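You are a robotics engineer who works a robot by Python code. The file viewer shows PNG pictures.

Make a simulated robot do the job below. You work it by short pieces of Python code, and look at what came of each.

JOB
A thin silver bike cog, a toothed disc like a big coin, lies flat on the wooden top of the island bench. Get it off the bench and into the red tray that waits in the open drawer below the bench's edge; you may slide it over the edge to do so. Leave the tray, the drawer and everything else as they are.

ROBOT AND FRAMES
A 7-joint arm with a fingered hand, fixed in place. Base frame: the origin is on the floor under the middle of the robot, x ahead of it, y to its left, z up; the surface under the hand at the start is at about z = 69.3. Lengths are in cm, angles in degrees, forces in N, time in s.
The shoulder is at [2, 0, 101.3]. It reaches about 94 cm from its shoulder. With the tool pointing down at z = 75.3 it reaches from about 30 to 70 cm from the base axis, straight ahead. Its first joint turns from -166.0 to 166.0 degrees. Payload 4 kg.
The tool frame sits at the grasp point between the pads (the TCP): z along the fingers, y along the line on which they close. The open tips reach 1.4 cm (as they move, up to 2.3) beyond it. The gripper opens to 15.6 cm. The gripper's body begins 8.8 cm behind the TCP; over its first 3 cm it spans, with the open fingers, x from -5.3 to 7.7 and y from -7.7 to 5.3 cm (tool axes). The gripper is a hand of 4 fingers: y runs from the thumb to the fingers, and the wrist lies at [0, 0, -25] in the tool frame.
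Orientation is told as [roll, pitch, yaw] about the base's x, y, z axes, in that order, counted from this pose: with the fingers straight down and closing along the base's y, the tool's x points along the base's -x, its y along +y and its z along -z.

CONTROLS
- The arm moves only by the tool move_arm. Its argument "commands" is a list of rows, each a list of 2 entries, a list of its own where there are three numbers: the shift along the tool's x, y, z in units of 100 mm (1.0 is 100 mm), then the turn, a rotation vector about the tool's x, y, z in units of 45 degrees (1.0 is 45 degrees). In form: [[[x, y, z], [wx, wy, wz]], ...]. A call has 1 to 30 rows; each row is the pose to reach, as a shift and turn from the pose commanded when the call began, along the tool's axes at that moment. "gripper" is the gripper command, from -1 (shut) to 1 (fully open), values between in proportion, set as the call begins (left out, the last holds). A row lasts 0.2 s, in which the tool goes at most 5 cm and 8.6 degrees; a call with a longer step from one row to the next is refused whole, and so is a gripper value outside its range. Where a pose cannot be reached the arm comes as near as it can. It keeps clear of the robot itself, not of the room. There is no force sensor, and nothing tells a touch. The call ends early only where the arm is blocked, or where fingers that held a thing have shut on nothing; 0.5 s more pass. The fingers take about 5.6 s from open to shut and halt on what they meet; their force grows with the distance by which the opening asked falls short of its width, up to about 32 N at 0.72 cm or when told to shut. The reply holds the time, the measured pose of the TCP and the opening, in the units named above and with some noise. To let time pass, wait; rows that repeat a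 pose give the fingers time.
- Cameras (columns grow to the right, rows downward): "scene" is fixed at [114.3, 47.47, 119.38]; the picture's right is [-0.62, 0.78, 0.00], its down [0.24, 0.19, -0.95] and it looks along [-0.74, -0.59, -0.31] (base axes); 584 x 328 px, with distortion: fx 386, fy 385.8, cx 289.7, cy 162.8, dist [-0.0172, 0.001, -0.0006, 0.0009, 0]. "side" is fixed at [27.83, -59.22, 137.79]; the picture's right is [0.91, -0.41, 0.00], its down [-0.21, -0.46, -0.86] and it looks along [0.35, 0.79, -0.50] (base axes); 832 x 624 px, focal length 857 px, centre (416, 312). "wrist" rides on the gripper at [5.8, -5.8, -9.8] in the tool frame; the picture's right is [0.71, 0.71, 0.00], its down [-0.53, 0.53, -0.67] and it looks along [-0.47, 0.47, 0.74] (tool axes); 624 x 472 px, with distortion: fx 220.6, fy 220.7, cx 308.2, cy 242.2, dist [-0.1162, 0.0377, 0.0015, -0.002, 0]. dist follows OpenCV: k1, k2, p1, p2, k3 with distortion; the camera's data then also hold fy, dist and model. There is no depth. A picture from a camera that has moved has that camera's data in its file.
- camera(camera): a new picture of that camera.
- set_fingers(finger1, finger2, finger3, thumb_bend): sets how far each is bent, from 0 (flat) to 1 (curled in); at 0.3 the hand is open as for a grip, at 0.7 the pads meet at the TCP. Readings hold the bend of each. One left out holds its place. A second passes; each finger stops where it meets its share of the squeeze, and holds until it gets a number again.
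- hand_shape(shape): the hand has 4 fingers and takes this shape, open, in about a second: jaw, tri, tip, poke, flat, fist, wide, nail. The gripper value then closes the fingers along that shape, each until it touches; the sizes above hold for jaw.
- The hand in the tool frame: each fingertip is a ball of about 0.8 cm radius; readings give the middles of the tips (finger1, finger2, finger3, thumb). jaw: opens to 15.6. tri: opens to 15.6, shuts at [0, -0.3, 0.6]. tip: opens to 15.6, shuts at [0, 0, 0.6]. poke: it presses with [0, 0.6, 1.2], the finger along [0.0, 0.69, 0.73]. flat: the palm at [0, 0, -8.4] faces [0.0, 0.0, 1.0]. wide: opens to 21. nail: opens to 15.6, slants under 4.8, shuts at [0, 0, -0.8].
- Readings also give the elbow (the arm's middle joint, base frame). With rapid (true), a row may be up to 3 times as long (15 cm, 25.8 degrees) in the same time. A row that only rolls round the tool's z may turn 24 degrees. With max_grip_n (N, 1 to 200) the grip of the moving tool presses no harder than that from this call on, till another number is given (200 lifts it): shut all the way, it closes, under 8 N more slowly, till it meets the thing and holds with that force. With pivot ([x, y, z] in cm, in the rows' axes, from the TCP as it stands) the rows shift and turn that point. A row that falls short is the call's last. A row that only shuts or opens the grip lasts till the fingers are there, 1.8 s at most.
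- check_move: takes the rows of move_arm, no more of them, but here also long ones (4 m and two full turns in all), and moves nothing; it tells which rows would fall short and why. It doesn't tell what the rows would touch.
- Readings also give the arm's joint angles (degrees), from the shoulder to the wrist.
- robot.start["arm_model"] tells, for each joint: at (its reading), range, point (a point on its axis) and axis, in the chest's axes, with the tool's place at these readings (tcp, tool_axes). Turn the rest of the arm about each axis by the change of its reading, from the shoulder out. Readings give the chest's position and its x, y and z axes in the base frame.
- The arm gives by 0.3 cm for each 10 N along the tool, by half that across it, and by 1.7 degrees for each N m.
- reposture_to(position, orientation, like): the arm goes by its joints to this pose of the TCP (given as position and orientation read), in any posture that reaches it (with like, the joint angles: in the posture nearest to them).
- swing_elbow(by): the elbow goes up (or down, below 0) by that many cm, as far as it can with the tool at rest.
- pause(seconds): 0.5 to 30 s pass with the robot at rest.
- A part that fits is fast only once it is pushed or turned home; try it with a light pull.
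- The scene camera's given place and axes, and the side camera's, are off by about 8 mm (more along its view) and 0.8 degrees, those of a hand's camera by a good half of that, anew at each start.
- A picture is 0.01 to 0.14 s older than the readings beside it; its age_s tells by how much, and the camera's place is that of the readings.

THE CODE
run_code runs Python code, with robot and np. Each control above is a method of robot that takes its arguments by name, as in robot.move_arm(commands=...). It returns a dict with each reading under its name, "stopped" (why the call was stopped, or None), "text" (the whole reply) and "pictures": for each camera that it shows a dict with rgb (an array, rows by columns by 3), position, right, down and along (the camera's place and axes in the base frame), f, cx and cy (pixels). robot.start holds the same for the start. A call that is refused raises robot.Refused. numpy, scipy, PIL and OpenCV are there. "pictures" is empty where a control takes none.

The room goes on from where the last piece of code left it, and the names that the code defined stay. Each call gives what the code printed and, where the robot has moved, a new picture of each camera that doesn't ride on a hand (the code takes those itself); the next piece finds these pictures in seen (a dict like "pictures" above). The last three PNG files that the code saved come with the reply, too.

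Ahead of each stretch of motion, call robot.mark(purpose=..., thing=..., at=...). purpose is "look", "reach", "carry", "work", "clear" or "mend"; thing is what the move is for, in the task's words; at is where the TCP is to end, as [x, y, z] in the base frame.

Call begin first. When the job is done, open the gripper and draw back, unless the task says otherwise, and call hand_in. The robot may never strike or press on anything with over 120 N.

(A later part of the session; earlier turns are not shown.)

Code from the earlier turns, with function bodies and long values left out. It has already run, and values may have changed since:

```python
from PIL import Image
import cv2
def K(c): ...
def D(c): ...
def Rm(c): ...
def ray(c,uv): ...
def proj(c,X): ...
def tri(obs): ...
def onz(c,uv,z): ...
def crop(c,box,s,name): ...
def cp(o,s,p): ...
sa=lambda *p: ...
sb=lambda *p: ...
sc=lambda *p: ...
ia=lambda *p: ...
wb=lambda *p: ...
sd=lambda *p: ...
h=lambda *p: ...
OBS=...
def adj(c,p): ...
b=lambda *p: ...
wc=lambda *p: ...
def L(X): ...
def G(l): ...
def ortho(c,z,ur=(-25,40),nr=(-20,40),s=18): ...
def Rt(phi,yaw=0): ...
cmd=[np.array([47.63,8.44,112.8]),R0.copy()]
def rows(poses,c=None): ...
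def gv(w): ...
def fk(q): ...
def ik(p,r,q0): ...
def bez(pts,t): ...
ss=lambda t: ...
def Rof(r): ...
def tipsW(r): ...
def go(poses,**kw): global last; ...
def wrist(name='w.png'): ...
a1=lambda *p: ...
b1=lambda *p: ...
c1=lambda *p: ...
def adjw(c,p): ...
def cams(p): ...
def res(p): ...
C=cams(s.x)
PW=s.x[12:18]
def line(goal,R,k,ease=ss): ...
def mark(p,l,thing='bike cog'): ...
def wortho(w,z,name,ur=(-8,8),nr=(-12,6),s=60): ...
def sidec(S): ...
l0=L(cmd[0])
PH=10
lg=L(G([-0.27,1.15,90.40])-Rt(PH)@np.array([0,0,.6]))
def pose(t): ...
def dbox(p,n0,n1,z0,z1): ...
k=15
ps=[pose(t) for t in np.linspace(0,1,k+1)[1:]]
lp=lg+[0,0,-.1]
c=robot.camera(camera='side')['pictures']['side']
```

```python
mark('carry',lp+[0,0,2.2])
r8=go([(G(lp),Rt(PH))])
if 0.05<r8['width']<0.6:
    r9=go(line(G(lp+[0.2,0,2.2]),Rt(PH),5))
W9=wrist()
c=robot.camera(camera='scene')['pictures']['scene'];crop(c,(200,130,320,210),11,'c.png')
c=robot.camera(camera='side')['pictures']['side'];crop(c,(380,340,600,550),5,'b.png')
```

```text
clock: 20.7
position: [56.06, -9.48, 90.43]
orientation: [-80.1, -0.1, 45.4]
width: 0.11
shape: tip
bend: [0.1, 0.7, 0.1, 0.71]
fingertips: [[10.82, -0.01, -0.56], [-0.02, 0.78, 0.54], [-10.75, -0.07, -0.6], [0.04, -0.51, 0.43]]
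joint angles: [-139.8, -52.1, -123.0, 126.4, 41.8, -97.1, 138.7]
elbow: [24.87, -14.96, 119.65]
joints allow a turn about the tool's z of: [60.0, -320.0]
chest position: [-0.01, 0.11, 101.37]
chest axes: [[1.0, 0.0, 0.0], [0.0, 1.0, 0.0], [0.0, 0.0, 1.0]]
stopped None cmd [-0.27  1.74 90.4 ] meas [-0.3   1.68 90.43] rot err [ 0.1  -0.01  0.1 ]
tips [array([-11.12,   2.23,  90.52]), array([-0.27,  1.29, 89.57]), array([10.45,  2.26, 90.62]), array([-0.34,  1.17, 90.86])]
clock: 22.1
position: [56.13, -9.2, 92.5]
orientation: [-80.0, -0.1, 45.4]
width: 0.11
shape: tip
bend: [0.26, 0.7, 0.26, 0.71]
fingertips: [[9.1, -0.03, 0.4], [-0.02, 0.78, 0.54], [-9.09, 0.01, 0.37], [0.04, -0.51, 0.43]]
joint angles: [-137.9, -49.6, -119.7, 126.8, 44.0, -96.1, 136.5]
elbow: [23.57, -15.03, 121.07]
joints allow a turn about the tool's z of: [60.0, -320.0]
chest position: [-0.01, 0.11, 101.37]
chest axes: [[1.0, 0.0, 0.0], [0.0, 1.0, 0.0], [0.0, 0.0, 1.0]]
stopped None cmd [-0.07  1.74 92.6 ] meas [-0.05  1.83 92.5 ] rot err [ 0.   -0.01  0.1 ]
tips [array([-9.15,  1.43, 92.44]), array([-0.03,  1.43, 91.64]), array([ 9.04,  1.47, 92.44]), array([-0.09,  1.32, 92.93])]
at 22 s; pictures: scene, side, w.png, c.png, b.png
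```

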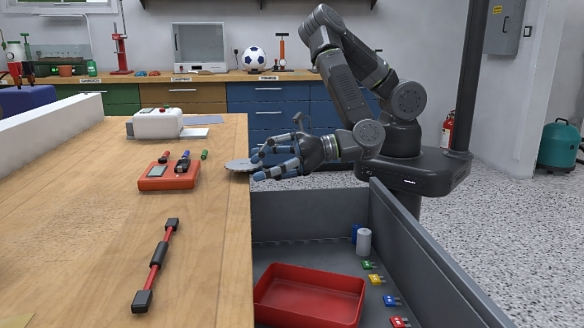

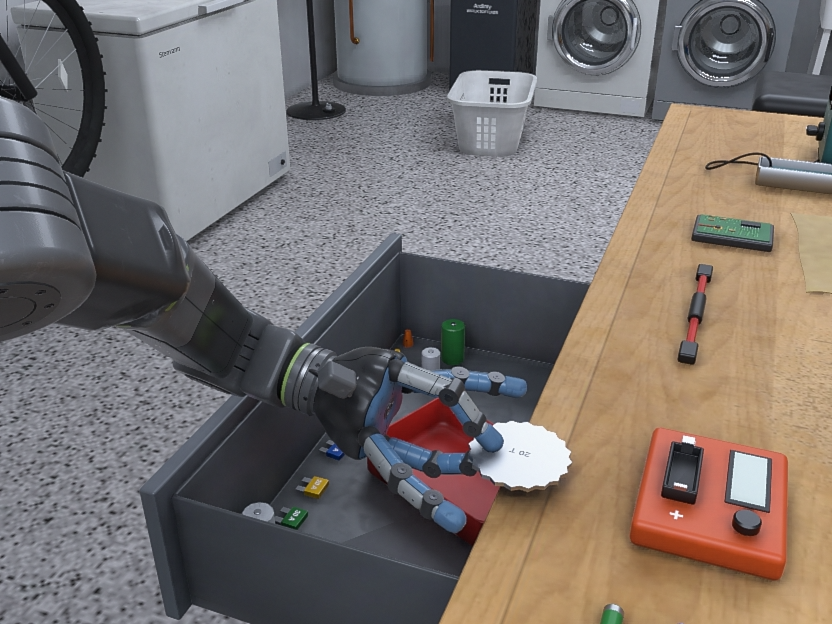

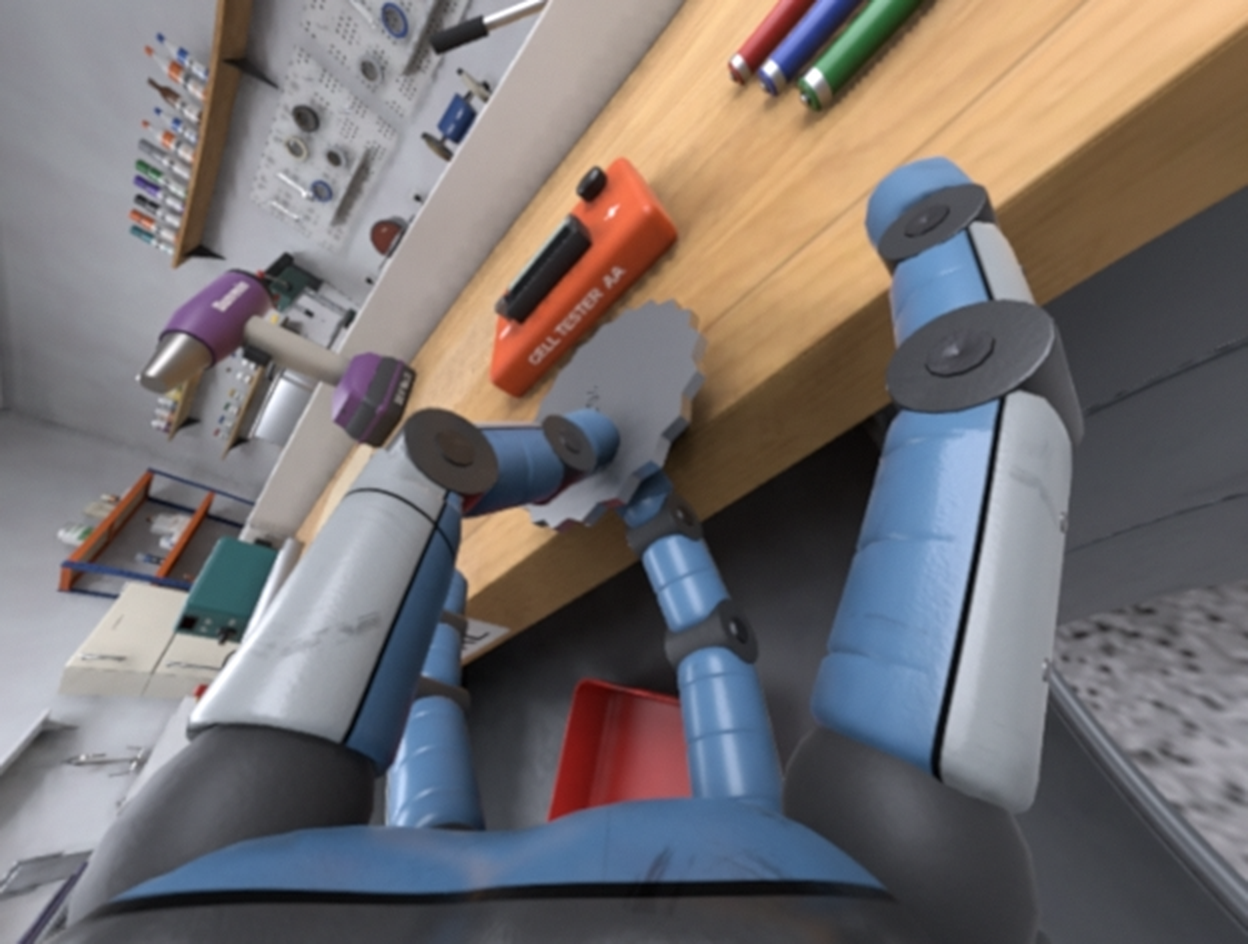

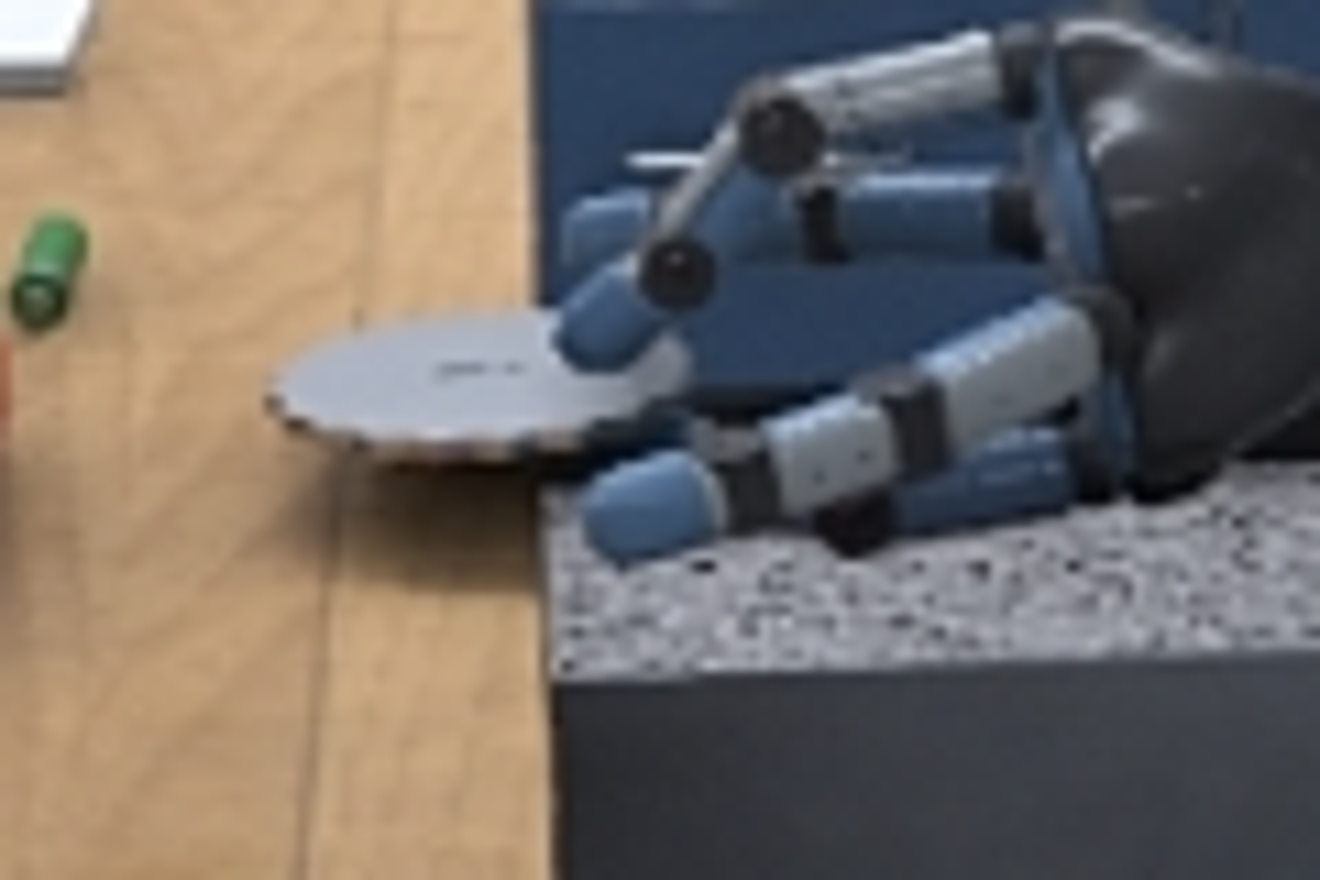

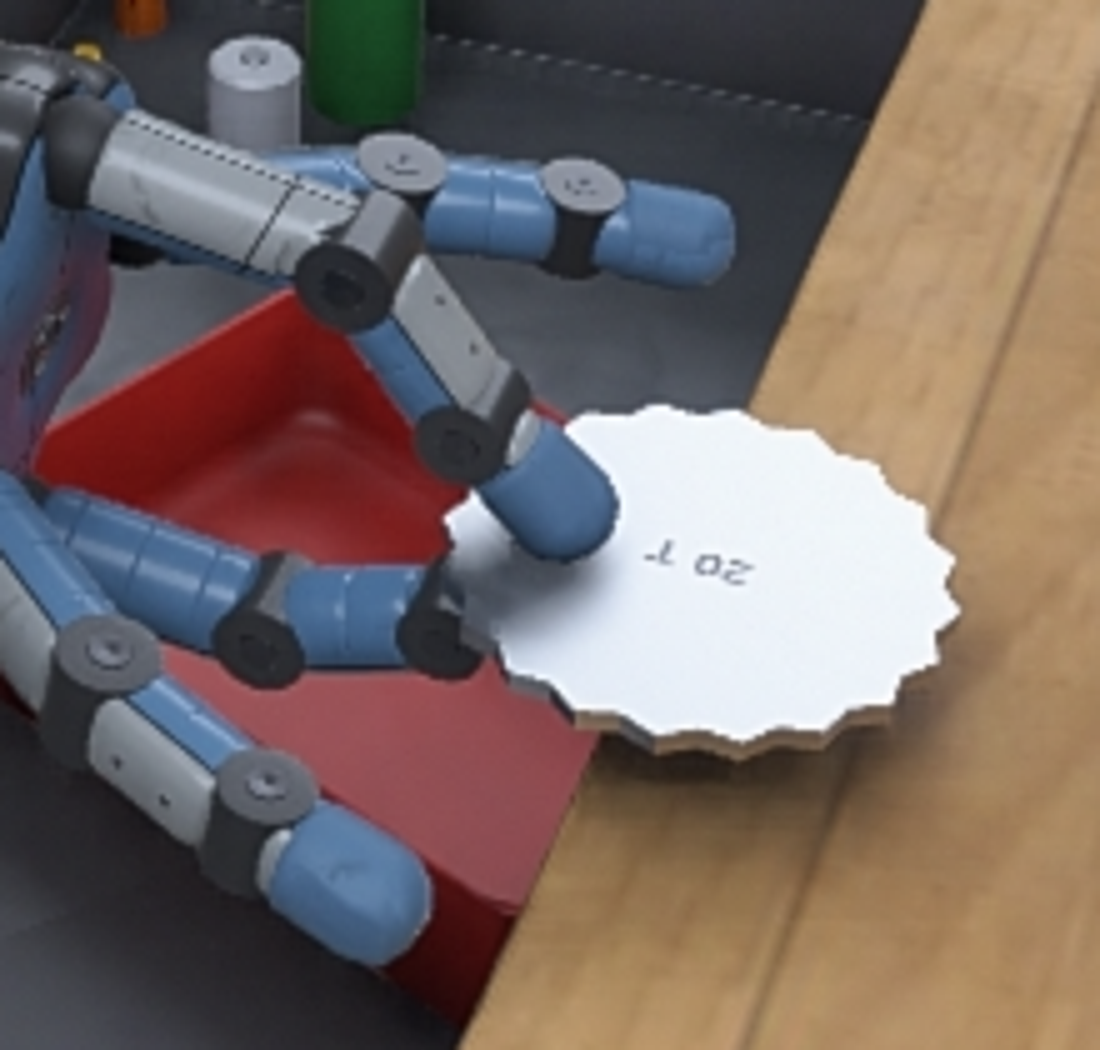

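```python
W10=wrist()
c=robot.camera(camera='side');print(c['text'],c.keys());crop(c['pictures']['side'],(380,340,600,550),5,'b.png')
print(robot.check_move(commands=rows([tuple(cmd)]))['text'])
```

```text
taken dict_keys(['stopped', 'text', 'taken', 'pictures'])
every row is in reach
fingertips at the last pose, as now bent (base frame): [[50.1, -16.1, 92.6], [56.5, -9.6, 91.7], [62.9, -3.1, 92.6], [56.5, -9.6, 93.1]]
at 22 s; pictures: scene, side, w.png, b.png
```

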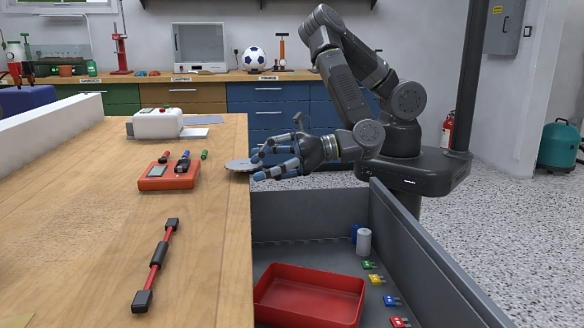

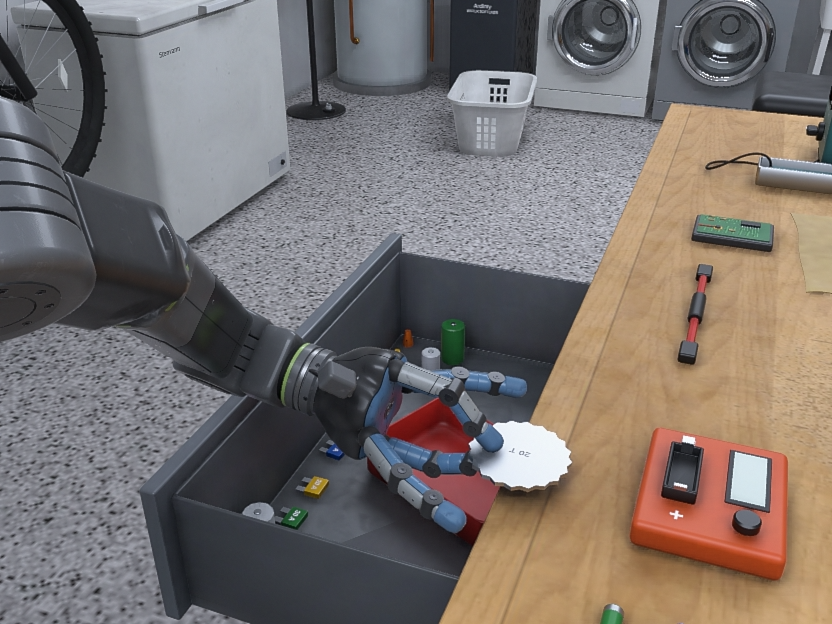

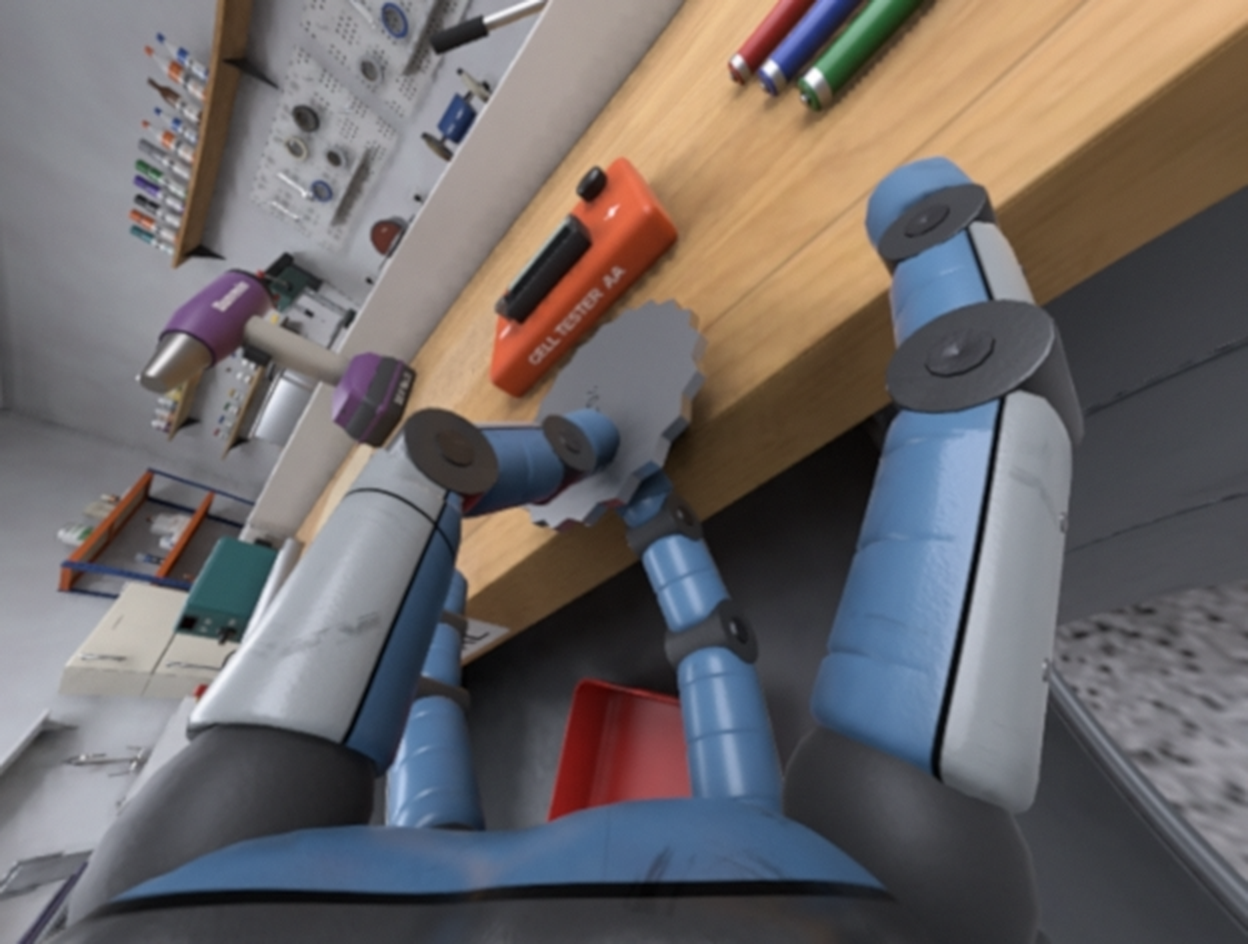

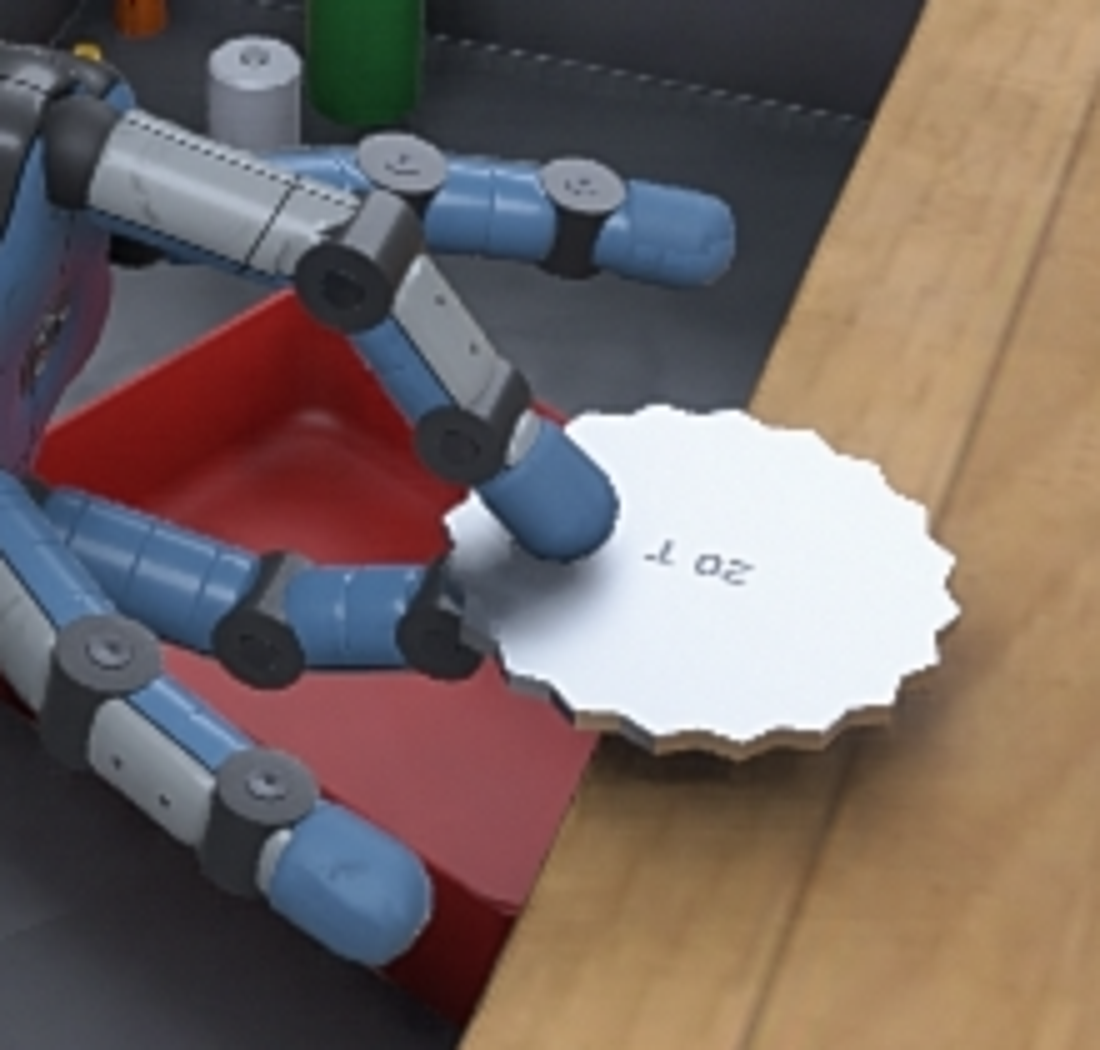

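```python
TC=np.array([L(onz(C['w'],wb(*p),73.9)) for p in [(155,653),(566,826),(462,1041),(101,908)]]);tc=TC.mean(0)
ax=(TC[1]+TC[2]-TC[0]-TC[3]);ax/=np.linalg.norm(ax);YAW=-np.degrees(np.arctan2(ax[0],ax[1]));print(TC,tc,ax,YAW)
lat=np.array([ax[1],-ax[0],0])
def TL(s_,z,x=0): return np.r_[(tc+ax*s_+lat*x)[:2],z]
def toT(X): l=L(X)-tc;return np.array([l@lat,l@ax,X[2]])
l0=L(cmd[0]);lpre=TL(-1.6,77.3)
def pose(t):
    e=ss(t);l=bez([l0,l0+[5,7,1.5],[19,13.5,95],lpre+[0,1,7],lpre],e);a=ss(min(1,t*1.25))
    return G(l),Rt(PH+(42-PH)*a,YAW*a)
ps=[pose(t) for t in np.linspace(0,1,21)[1:]]
q=np.array(last['joint angles'],float)
ang=np.linspace(0,2*np.pi,24)
for p,R in ps:
    rim=[L(p+R@[4.3*np.cos(a),-.08*(3.1+4.3*np.sin(a)),3.1+4.3*np.sin(a)]) for a in ang]
    q=ik(p,R,q);pts=fk(q)[2]
    fa=min(dbox(L(pts[5]*(1-t)+pts[4]*t),30,32,60,85) for t in np.linspace(0,1,8))
    print(L(p).round(1),'cog-bench %.1f'%min(dbox(x,-50,-.12,86,90.15) for x in rim),'f3 %.1f'%dbox(L(p+R@[-9.1,0,.4]),-50,-.12,86,90.15),'arm-front %.1f'%fa)
ck=robot.check_move(commands=rows(ps))['text'];print(ck)
if ck.startswith('every row'):
    mark('carry',TL(-1.6,74.4))
    r10=go(ps);W10=wrist()
```

```text
[[10.64  4.13 73.9 ]
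 [18.66 21.32 73.9 ]
 [30.27 15.91 73.9 ]
 [22.28 -1.2  73.9 ]] [20.46 10.04 73.9 ] [0.42 0.91 0.  ] -25.028770483879164
[ 0.1  1.9 92.6] cog-bench 1.8 f3 2.9 arm-front 12.6
[ 0.5  2.5 92.8] cog-bench 1.7 f3 3.3 arm-front 13.0
[ 1.3  3.4 92.9] cog-bench 1.7 f3 3.9 arm-front 13.7
[ 2.5  4.5 93.1] cog-bench 1.7 f3 4.6 arm-front 14.7
[ 4.1  5.7 93.3] cog-bench 1.5 f3 5.4 arm-front 15.8
[ 6.   6.9 93.3] cog-bench 1.2 f3 6.2 arm-front 17.0
[ 8.1  8.1 93.2] cog-bench 1.4 f3 6.9 arm-front 18.0
[10.3  9.1 92.8] cog-bench 2.4 f3 7.3 arm-front 18.7
[12.5  9.8 92. ] cog-bench 3.3 f3 7.5 arm-front 19.1
[14.5 10.3 90.8] cog-bench 3.9 f3 7.4 arm-front 19.1
[16.2 10.5 89.4] cog-bench 4.3 f3 7.3 arm-front 18.7
[17.6 10.4 87.6] cog-bench 4.8 f3 7.0 arm-front 18.1
[18.5 10.2 85.7] cog-bench 5.8 f3 6.5 arm-front 17.2
[19.1  9.8 83.8] cog-bench 6.9 f3 6.5 arm-front 16.2
[19.5  9.5 82. ] cog-bench 8.1 f3 7.0 arm-front 15.1
[19.7  9.1 80.4] cog-bench 9.1 f3 7.8 arm-front 14.0
[19.8  8.9 79.1] cog-bench 10.0 f3 8.7 arm-front 13.0
[19.8  8.7 78.1] cog-bench 10.7 f3 9.4 arm-front 12.3
[19.8  8.6 77.5] cog-bench 11.1 f3 9.9 arm-front 11.8
[19.8  8.6 77.3] cog-bench 11.3 f3 10.1 arm-front 11.7
would fall short: row 11, 12, 13, 14, 15, 16, 17, 18, 19, 20 (row 11: joint 1, 6 at its end (1 is at the shoulder); short by 1.1 cm and 2.0 degrees; another posture of the arm reaches the last pose)
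fingertips at the last pose, as now bent (base frame): [[56.9, 6.2, 77.1], [65.3, 9.7, 76.4], [73.9, 12.5, 77.1], [65.5, 9.1, 77.5]]
at 22 s; pictures: scene, side
```

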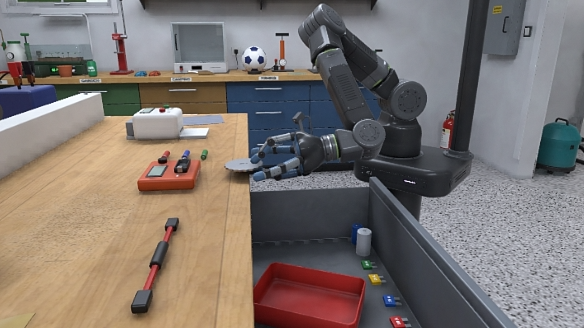

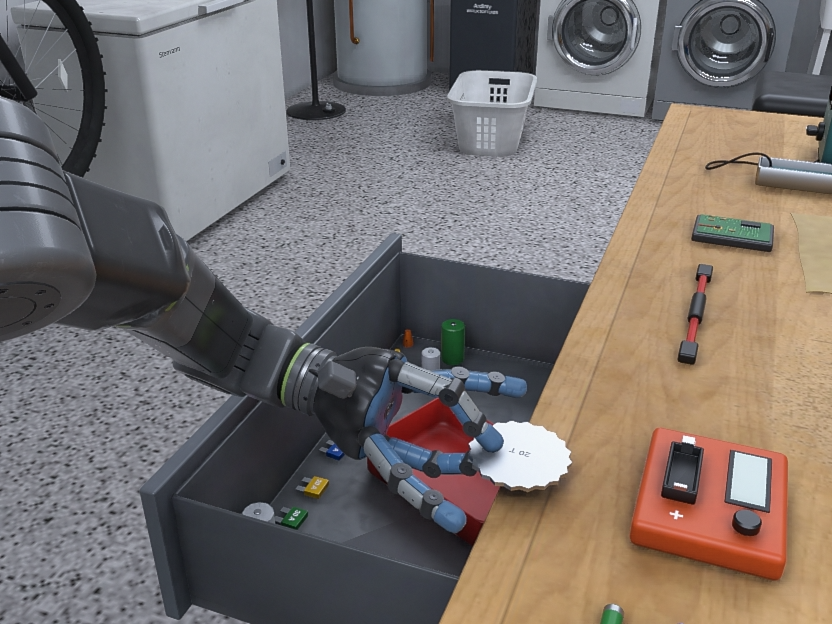

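```python
def carry(yaw,ph,lpre,k=20):
    def pose(t):
        e=ss(t);l=bez([l0,l0+[5,7,1.5],[18.5,12.5,95],lpre+[0,1,7],lpre],e);a=ss(min(1,t*1.25))
        return G(l),Rt(PH+(ph-PH)*a,yaw*a)
    return [pose(t) for t in np.linspace(0,1,k+1)[1:]]
for yaw in (-15,-10,-5,0):
  for ph in (42,48):
    ps=carry(yaw,ph,lpre)+[(G(TL(-1.6,74.4)),Rt(ph,yaw)),(G(TL(-.5,73.7)),Rt(ph+6,yaw)),(G(TL(1,73.2)),Rt(ph+13,yaw)),(G(TL(1.5,80)),Rt(ph+16,yaw)),(G([18,12,100]),Rt(70,0))]
    print(yaw,ph,robot.check_move(commands=rows(ps))['text'].split('\n')[0])
    q=np.array(last['joint angles'],float)
    for i,(p,R) in enumerate(ps):
        q=ik(p,R,q)
        if i in (20,22): a,_,pts=fk(q);print('   ',q.round(0),np.linalg.norm(a-p).round(2),L(pts[3]).round(1),L(pts[5]).round(1))
```

```text
-15 42 would fall short: row 14, 15, 16, 17, 18, 19, 20, 21, 22, 23, 24 (row 14: joint 1, 2 at its end (1 is at the shoulder); short by 2.1 cm and 2.0 degrees; another posture of the arm reaches the last pose)
    [-164.  -84. -110.   80.   60.  -95.  125.] 1.9 [-12.9  19.9 103.4] [21.5 26.1 92.2]
    [-164.  -84. -108.   77.   70.  -90.  122.] 1.35 [-12.8  20.  103.6] [22.3 24.5 94.3]
-15 48 would fall short: row 15, 16, 17, 18, 19, 20, 21, 22, 23, 24 (row 15: joint 1, 2 at its end (1 is at the shoulder); short by 1.0 cm and 1.0 degrees; another posture of the arm reaches the last pose)
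    [-164.  -84. -109.   77.   64.  -93.  122.] 1.19 [-12.8  20.  103.5] [22.1 24.5 93.6]
    [-164.  -84. -107.   74.   75.  -88.  119.] 0.73 [-12.8  20.  103.6] [22.8 22.6 95.4]
-10 42 would fall short: row 16, 17, 18, 19, 20, 21, 22, 23, 24 (row 16: joint 1, 2 at its end (1 is at the shoulder); short by 0.9 cm and 0.0 degrees; another posture of the arm reaches the last pose)
    [-164.  -84. -111.   81.   58.  -94.  123.] 1.09 [-12.9  19.9 103.4] [21.2 26.6 91.8]
    [-164.  -84. -108.   78.   68.  -88.  119.] 0.7 [-12.8  20.  103.6] [22.2 24.9 94. ]
-10 48 would fall short: row 21, 22, 23 (row 21: joint 1, 2 at its end (1 is at the shoulder); short by 1.9 cm and 0.0 degrees; another posture of the arm reaches the last pose)
    [-164.  -84. -109.   78.   63.  -91.  119.] 0.44 [-12.8  20.  103.5] [22.  25.  93.2]
    [-164.  -84. -107.   74.   74.  -87.  115.] 0.17 [-12.8  20.  103.6] [22.7 22.9 95.2]
-5 42 would fall short: row 21 (row 21: joint 1, 2 at its end (1 is at the shoulder); short by 1.0 cm and 0.0 degrees; another posture of the arm reaches the last pose)
    [-164.  -84. -111.   82.   56.  -92.  120.] 0.27 [-12.9  19.9 103.3] [21.  27.  91.3]
    [-164.  -84. -108.   78.   67.  -87.  115.] 0.04 [-12.8  20.  103.5] [22.1 25.2 93.7]
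-5 48 every row is in reach
    [-164.  -81. -113.   80.   64.  -87.  118.] 0.0 [-13.  20. 105.] [21.2 25.3 93. ]
    [-163.  -84. -107.   77.   73.  -85.  111.] 0.0 [-13.5  19.6 103.8] [21.9 23.  95.1]
0 42 every row is in reach
    [-164.  -79. -116.   85.   59.  -86.  120.] 0.0 [-13.1  20.1 105.6] [19.8 27.2 91.2]
    [-163.  -82. -110.   82.   68.  -83.  113.] 0.0 [-13.6  19.6 104.7] [20.9 25.3 93.7]
0 48 every row is in reach
    [-163.  -77. -116.   84.   66.  -82.  117.] 0.0 [-13.7  19.8 106.8] [19.8 25.3 93. ]
    [-162.  -80. -110.   80.   75.  -80.  109.] 0.0 [-14.1  19.4 105.4] [20.9 23.1 95.1]
at 22 s; pictures: scene, side
```

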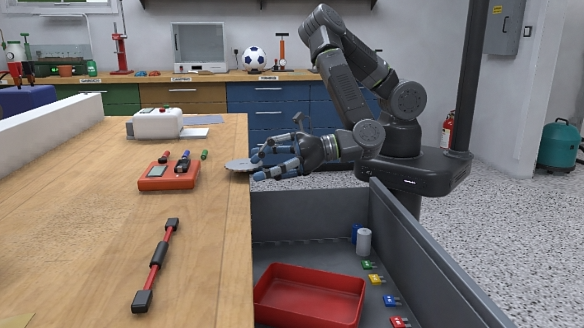

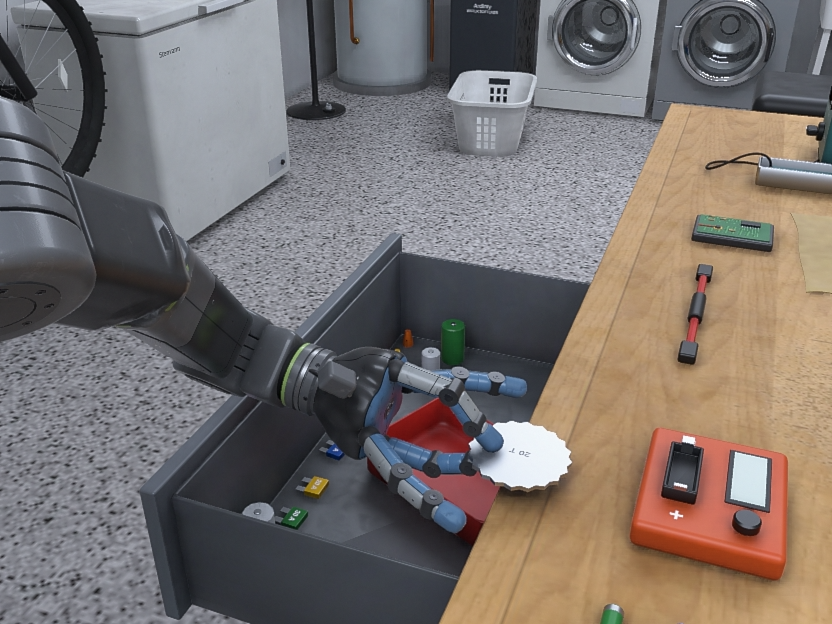

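```python
lpre=np.array([19.6,8.6,77.3])
ps=carry(0,46,lpre)
q=np.array(last['joint angles'],float)
for p,R in ps:
    rim=[L(p+R@[4.3*np.cos(a),-.08*(3.1+4.3*np.sin(a)),3.1+4.3*np.sin(a)]) for a in ang]
    q=ik(p,R,q);pts=fk(q)[2]
    fa=min(dbox(L(pts[5]*(1-t)+pts[4]*t),30,32,60,85) for t in np.linspace(0,1,8))
    cb=min(dbox(x,-50,-.12,86,90.15) for x in rim);assert cb>.7 and fa>9,(cb,fa)
ck=robot.check_move(commands=rows(ps+[(G([19.6,8.6,74.5]),Rt(46)),(G([20.7,11,73.3]),Rt(58))]))['text'];print(ck)
if ck.startswith('every row'):
    mark('carry',[19.6,8.6,74.7])
    r10=go(ps);W10=wrist()
```

```text
every row is in reach
fingertips at the last pose, as now bent (base frame): [[58.0, 5.4, 73.0], [64.0, 12.3, 72.4], [70.8, 18.3, 73.0], [64.7, 11.6, 73.3]]
clock: 26.6
position: [65.12, 9.53, 77.24]
orientation: [-44.0, -0.4, 45.4]
width: 0.06
shape: tip
bend: [0.27, 0.7, 0.27, 0.71]
fingertips: [[8.97, 0.06, 0.48], [-0.03, 0.6, 0.54], [-8.97, -0.06, 0.5], [-0.07, -0.55, 0.53]]
joint angles: [-162.2, -74.9, -114.8, 86.3, 65.8, -84.0, 117.4]
elbow: [33.52, -6.54, 107.99]
joints allow a turn about the tool's z of: [60.0, -290.0]
chest position: [-0.01, 0.11, 101.37]
chest axes: [[1.0, 0.0, 0.0], [0.0, 1.0, 0.0], [0.0, 0.0, 1.0]]
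stopped None cmd [19.6  8.6 77.3] meas [19.6   8.58 77.24] rot err [ 0.   -0.29  0.28]
tips [array([10.63,  8.29, 76.79]), array([19.64,  8.64, 76.43]), array([28.57,  8.19, 76.98]), array([19.67,  7.82, 77.24])]
at 27 s; pictures: scene, side, w.png
```

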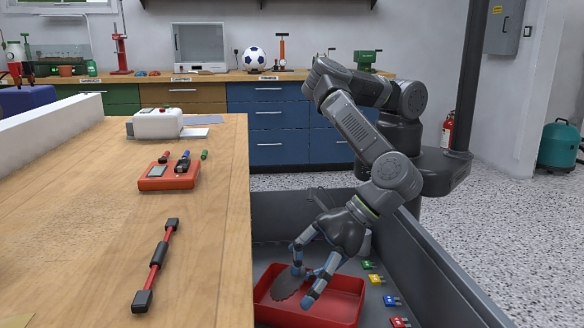

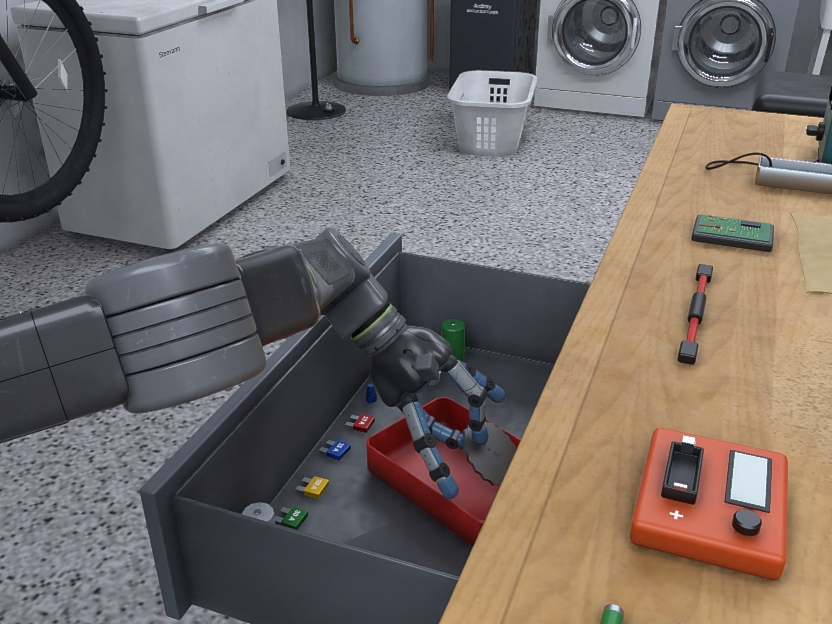

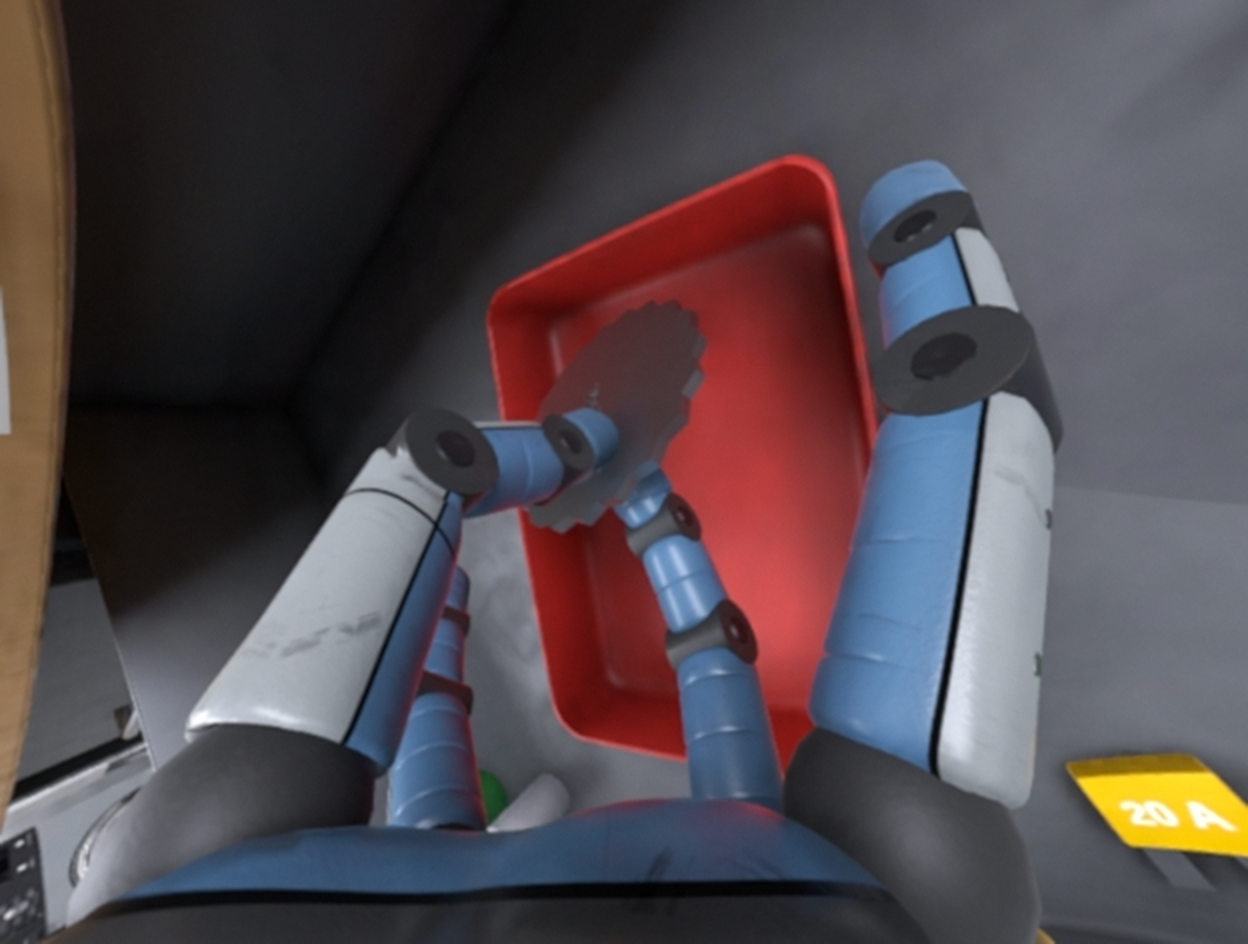

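```python
S10=dict(seen);Wc=adjw(W10,PW)
R=Rof(r10);p=np.array(r10['position'])
def cogrim(p,R,tilt=.07,zc_=3.1): return np.array([p+R@[4.3*np.cos(a),-tilt*(zc_-.5+4.3*np.sin(a))-.15,zc_+4.3*np.sin(a)] for a in np.linspace(0,2*np.pi,41)])
rim=cogrim(p,R);print('low',L(rim[rim[:,2].argmin()]))
def rect(hw,hl,z): return np.array([G(TL(s_,z,x)) for (x0,s0),(x1,s1) in [((-hw,-hl),(hw,-hl)),((hw,-hl),(hw,hl)),((hw,hl),(-hw,hl)),((-hw,hl),(-hw,-hl))] for x,s_ in zip(np.linspace(x0,x1,10),np.linspace(s0,s1,10))])
def over(c,rgb,box,sc_,name,sets):
    im=np.array(Image.fromarray(rgb).crop(box).resize(((box[2]-box[0])*sc_,(box[3]-box[1])*sc_),Image.BICUBIC))
    im=(255*(im/255)**.7).astype(np.uint8)
    for X,col in sets:
        for q_ in (proj(c,X)-box[:2])*sc_: cv2.circle(im,(int(q_[0]),int(q_[1])),2,col,-1)
    Image.fromarray(im).save(name)
sets=[(rim,(0,255,0)),(rect(6.75,9.8,73.9),(255,255,0)),(rect(6.4,9.45,69.75),(0,255,255))]
over(Wc,W10['rgb'],(200,50,480,410),3,'a.png',sets);over(C['sc'],S10['scene']['rgb'],(240,230,380,328),9,'b.png',sets);over(C['si'],S10['side']['rgb'],(355,380,545,550),6,'c.png',sets)
print('floor corner',L(tri([(Wc,h(812,228)),(C['sc'],sc(240,832))])[0]),'fuse',L(tri([(Wc,h(1178,817)),(C['si'],OBS['yf']['si']),(C['sc'],OBS['yf']['sc'])])[0]))
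```

```text
low [19.64  2.98 72.36]
floor corner [11.    4.41 70.22] fuse [13.12 25.66 70.27]
at 27 s; pictures: a.png, b.png, c.png
```

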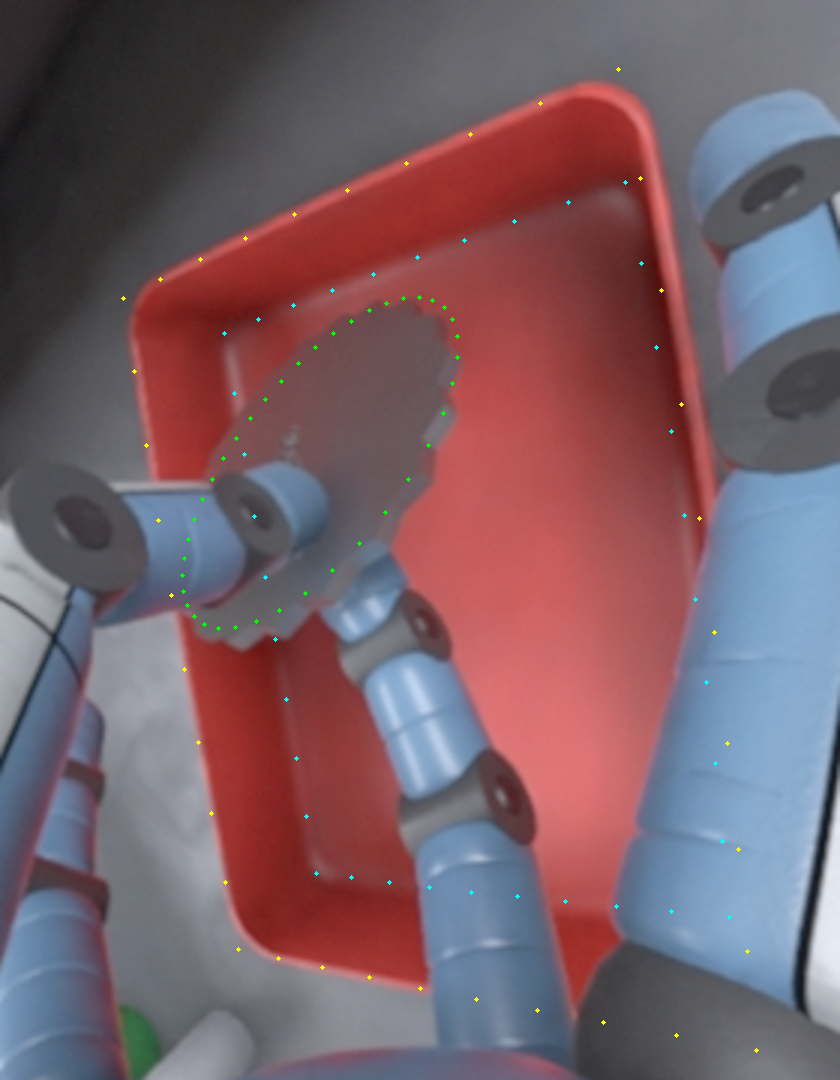

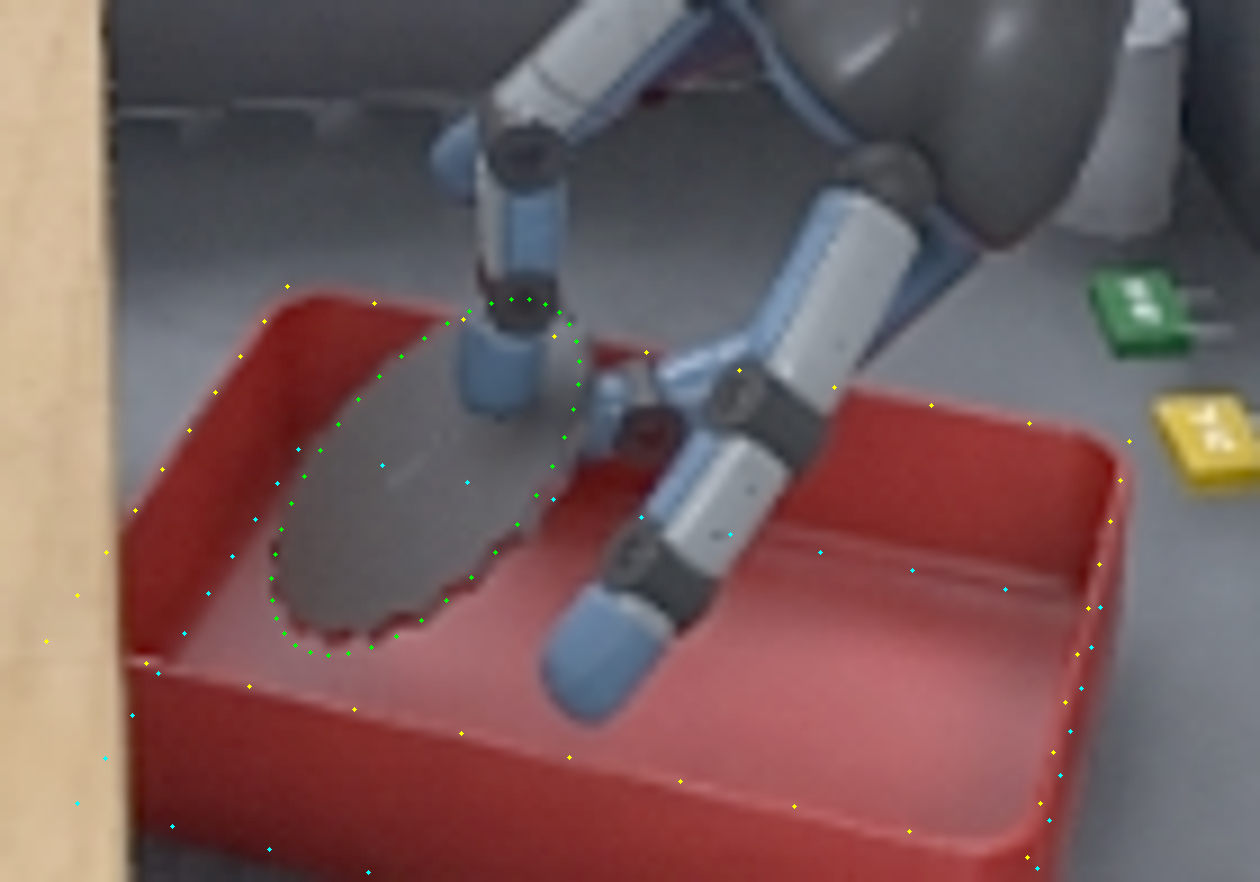

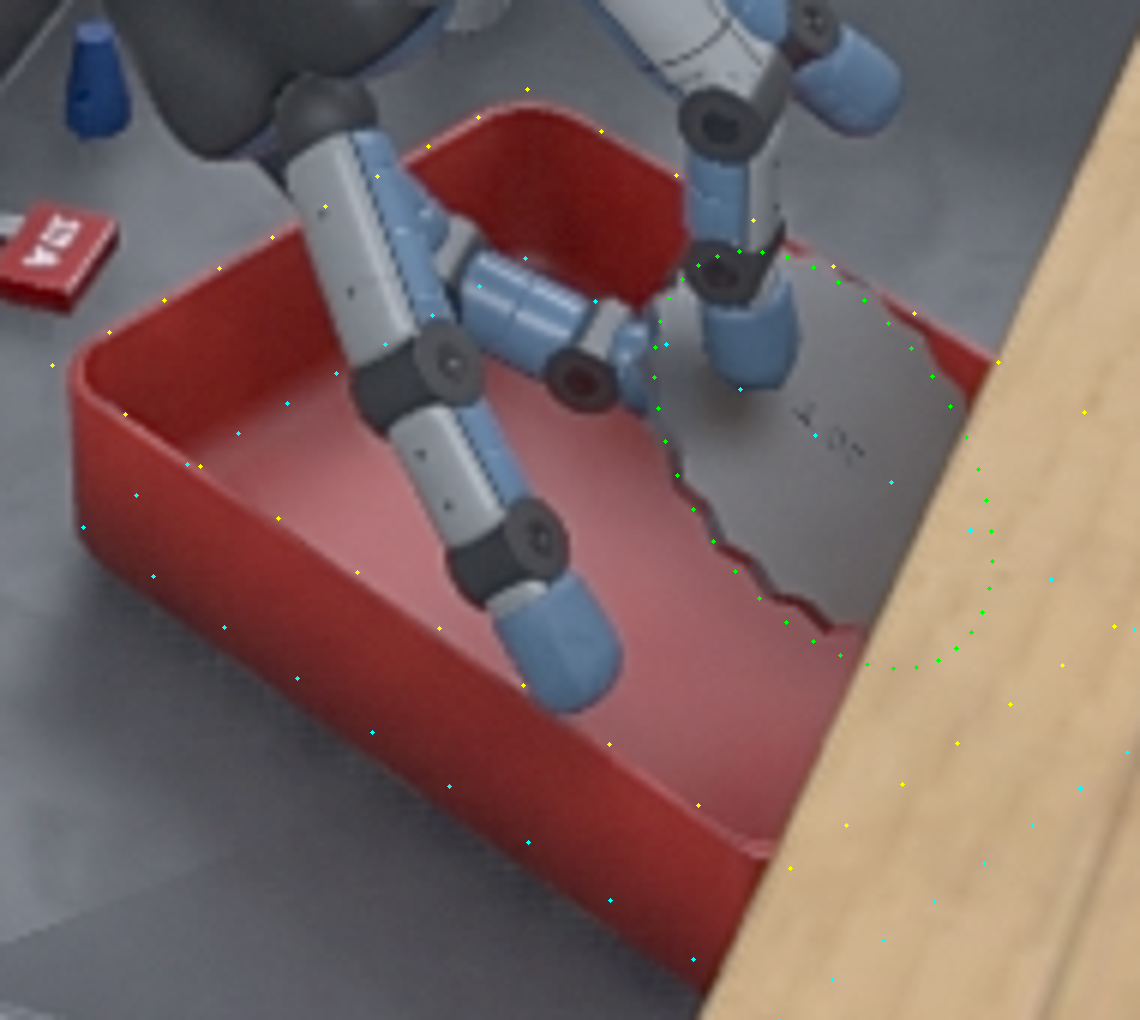

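```python
lset=np.array([19.6,8.6,74.8]);lrel=np.array([20.65,10.9,74.0])
mark('carry',lset)
r11=go(line(G(lset),Rt(46),5))
ps=line(G(lrel),Rt(56),11,lambda t:ss(t**1.3))
ck=robot.check_move(commands=rows(ps))['text'];print(ck)
if ck.startswith('every row') and r11['stopped'] is None:
    mark('clear',lrel)
    r12=go(ps,gripper=gv(3.5))
W12=wrist()
```

```text
clock: 28.2
position: [65.27, 9.56, 74.89]
orientation: [-44.0, -0.4, 45.4]
width: 0.06
shape: tip
bend: [0.27, 0.7, 0.27, 0.71]
fingertips: [[8.97, 0.06, 0.48], [-0.03, 0.6, 0.54], [-8.97, -0.06, 0.5], [-0.07, -0.55, 0.53]]
joint angles: [-163.3, -76.5, -117.2, 85.3, 64.8, -82.3, 118.9]
elbow: [33.56, -6.22, 107.16]
joints allow a turn about the tool's z of: [50.0, -290.0]
chest position: [-0.01, 0.11, 101.37]
chest axes: [[1.0, 0.0, 0.0], [0.0, 1.0, 0.0], [0.0, 0.0, 1.0]]
stopped None cmd [19.6  8.6 74.8] meas [19.73  8.49 74.89] rot err [ 0.   -0.29  0.28]
tips [array([10.76,  8.2 , 74.44]), array([19.76,  8.55, 74.08]), array([28.7 ,  8.1 , 74.63]), array([19.8 ,  7.73, 74.89])]
every row is in reach
fingertips at the last pose, as now bent (base frame): [[58.1, 5.3, 73.6], [64.1, 12.1, 73.2], [70.8, 18.1, 73.6], [64.8, 11.4, 73.9]]
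clock: 30.8
position: [64.25, 11.97, 74.12]
orientation: [-34.2, 0.0, 45.2]
width: 3.62
shape: tip
bend: [0.1, 0.61, 0.06, 0.61]
fingertips: [[10.81, -0.03, -0.56], [0.03, 2.57, 0.6], [-11.14, -0.05, -0.93], [-0.01, -2.55, 0.59]]
joint angles: [-163.9, -76.1, -115.5, 82.0, 74.8, -79.0, 113.9]
elbow: [33.73, -5.42, 107.36]
joints allow a turn about the tool's z of: [60.0, -280.0]
chest position: [-0.01, 0.11, 101.37]
chest axes: [[1.0, 0.0, 0.0], [0.0, 1.0, 0.0], [0.0, 0.0, 1.0]]
stopped None cmd [20.65 10.9  74.  ] meas [20.73 10.91 74.12] rot err [0.2  0.11 0.17]
tips [array([ 9.92, 11.24, 74.6 ]), array([20.7 , 12.7 , 72.18]), array([31.87, 11.35, 74.92]), array([20.73,  8.47, 75.07])]
at 31 s; pictures: scene, side, w.png
```

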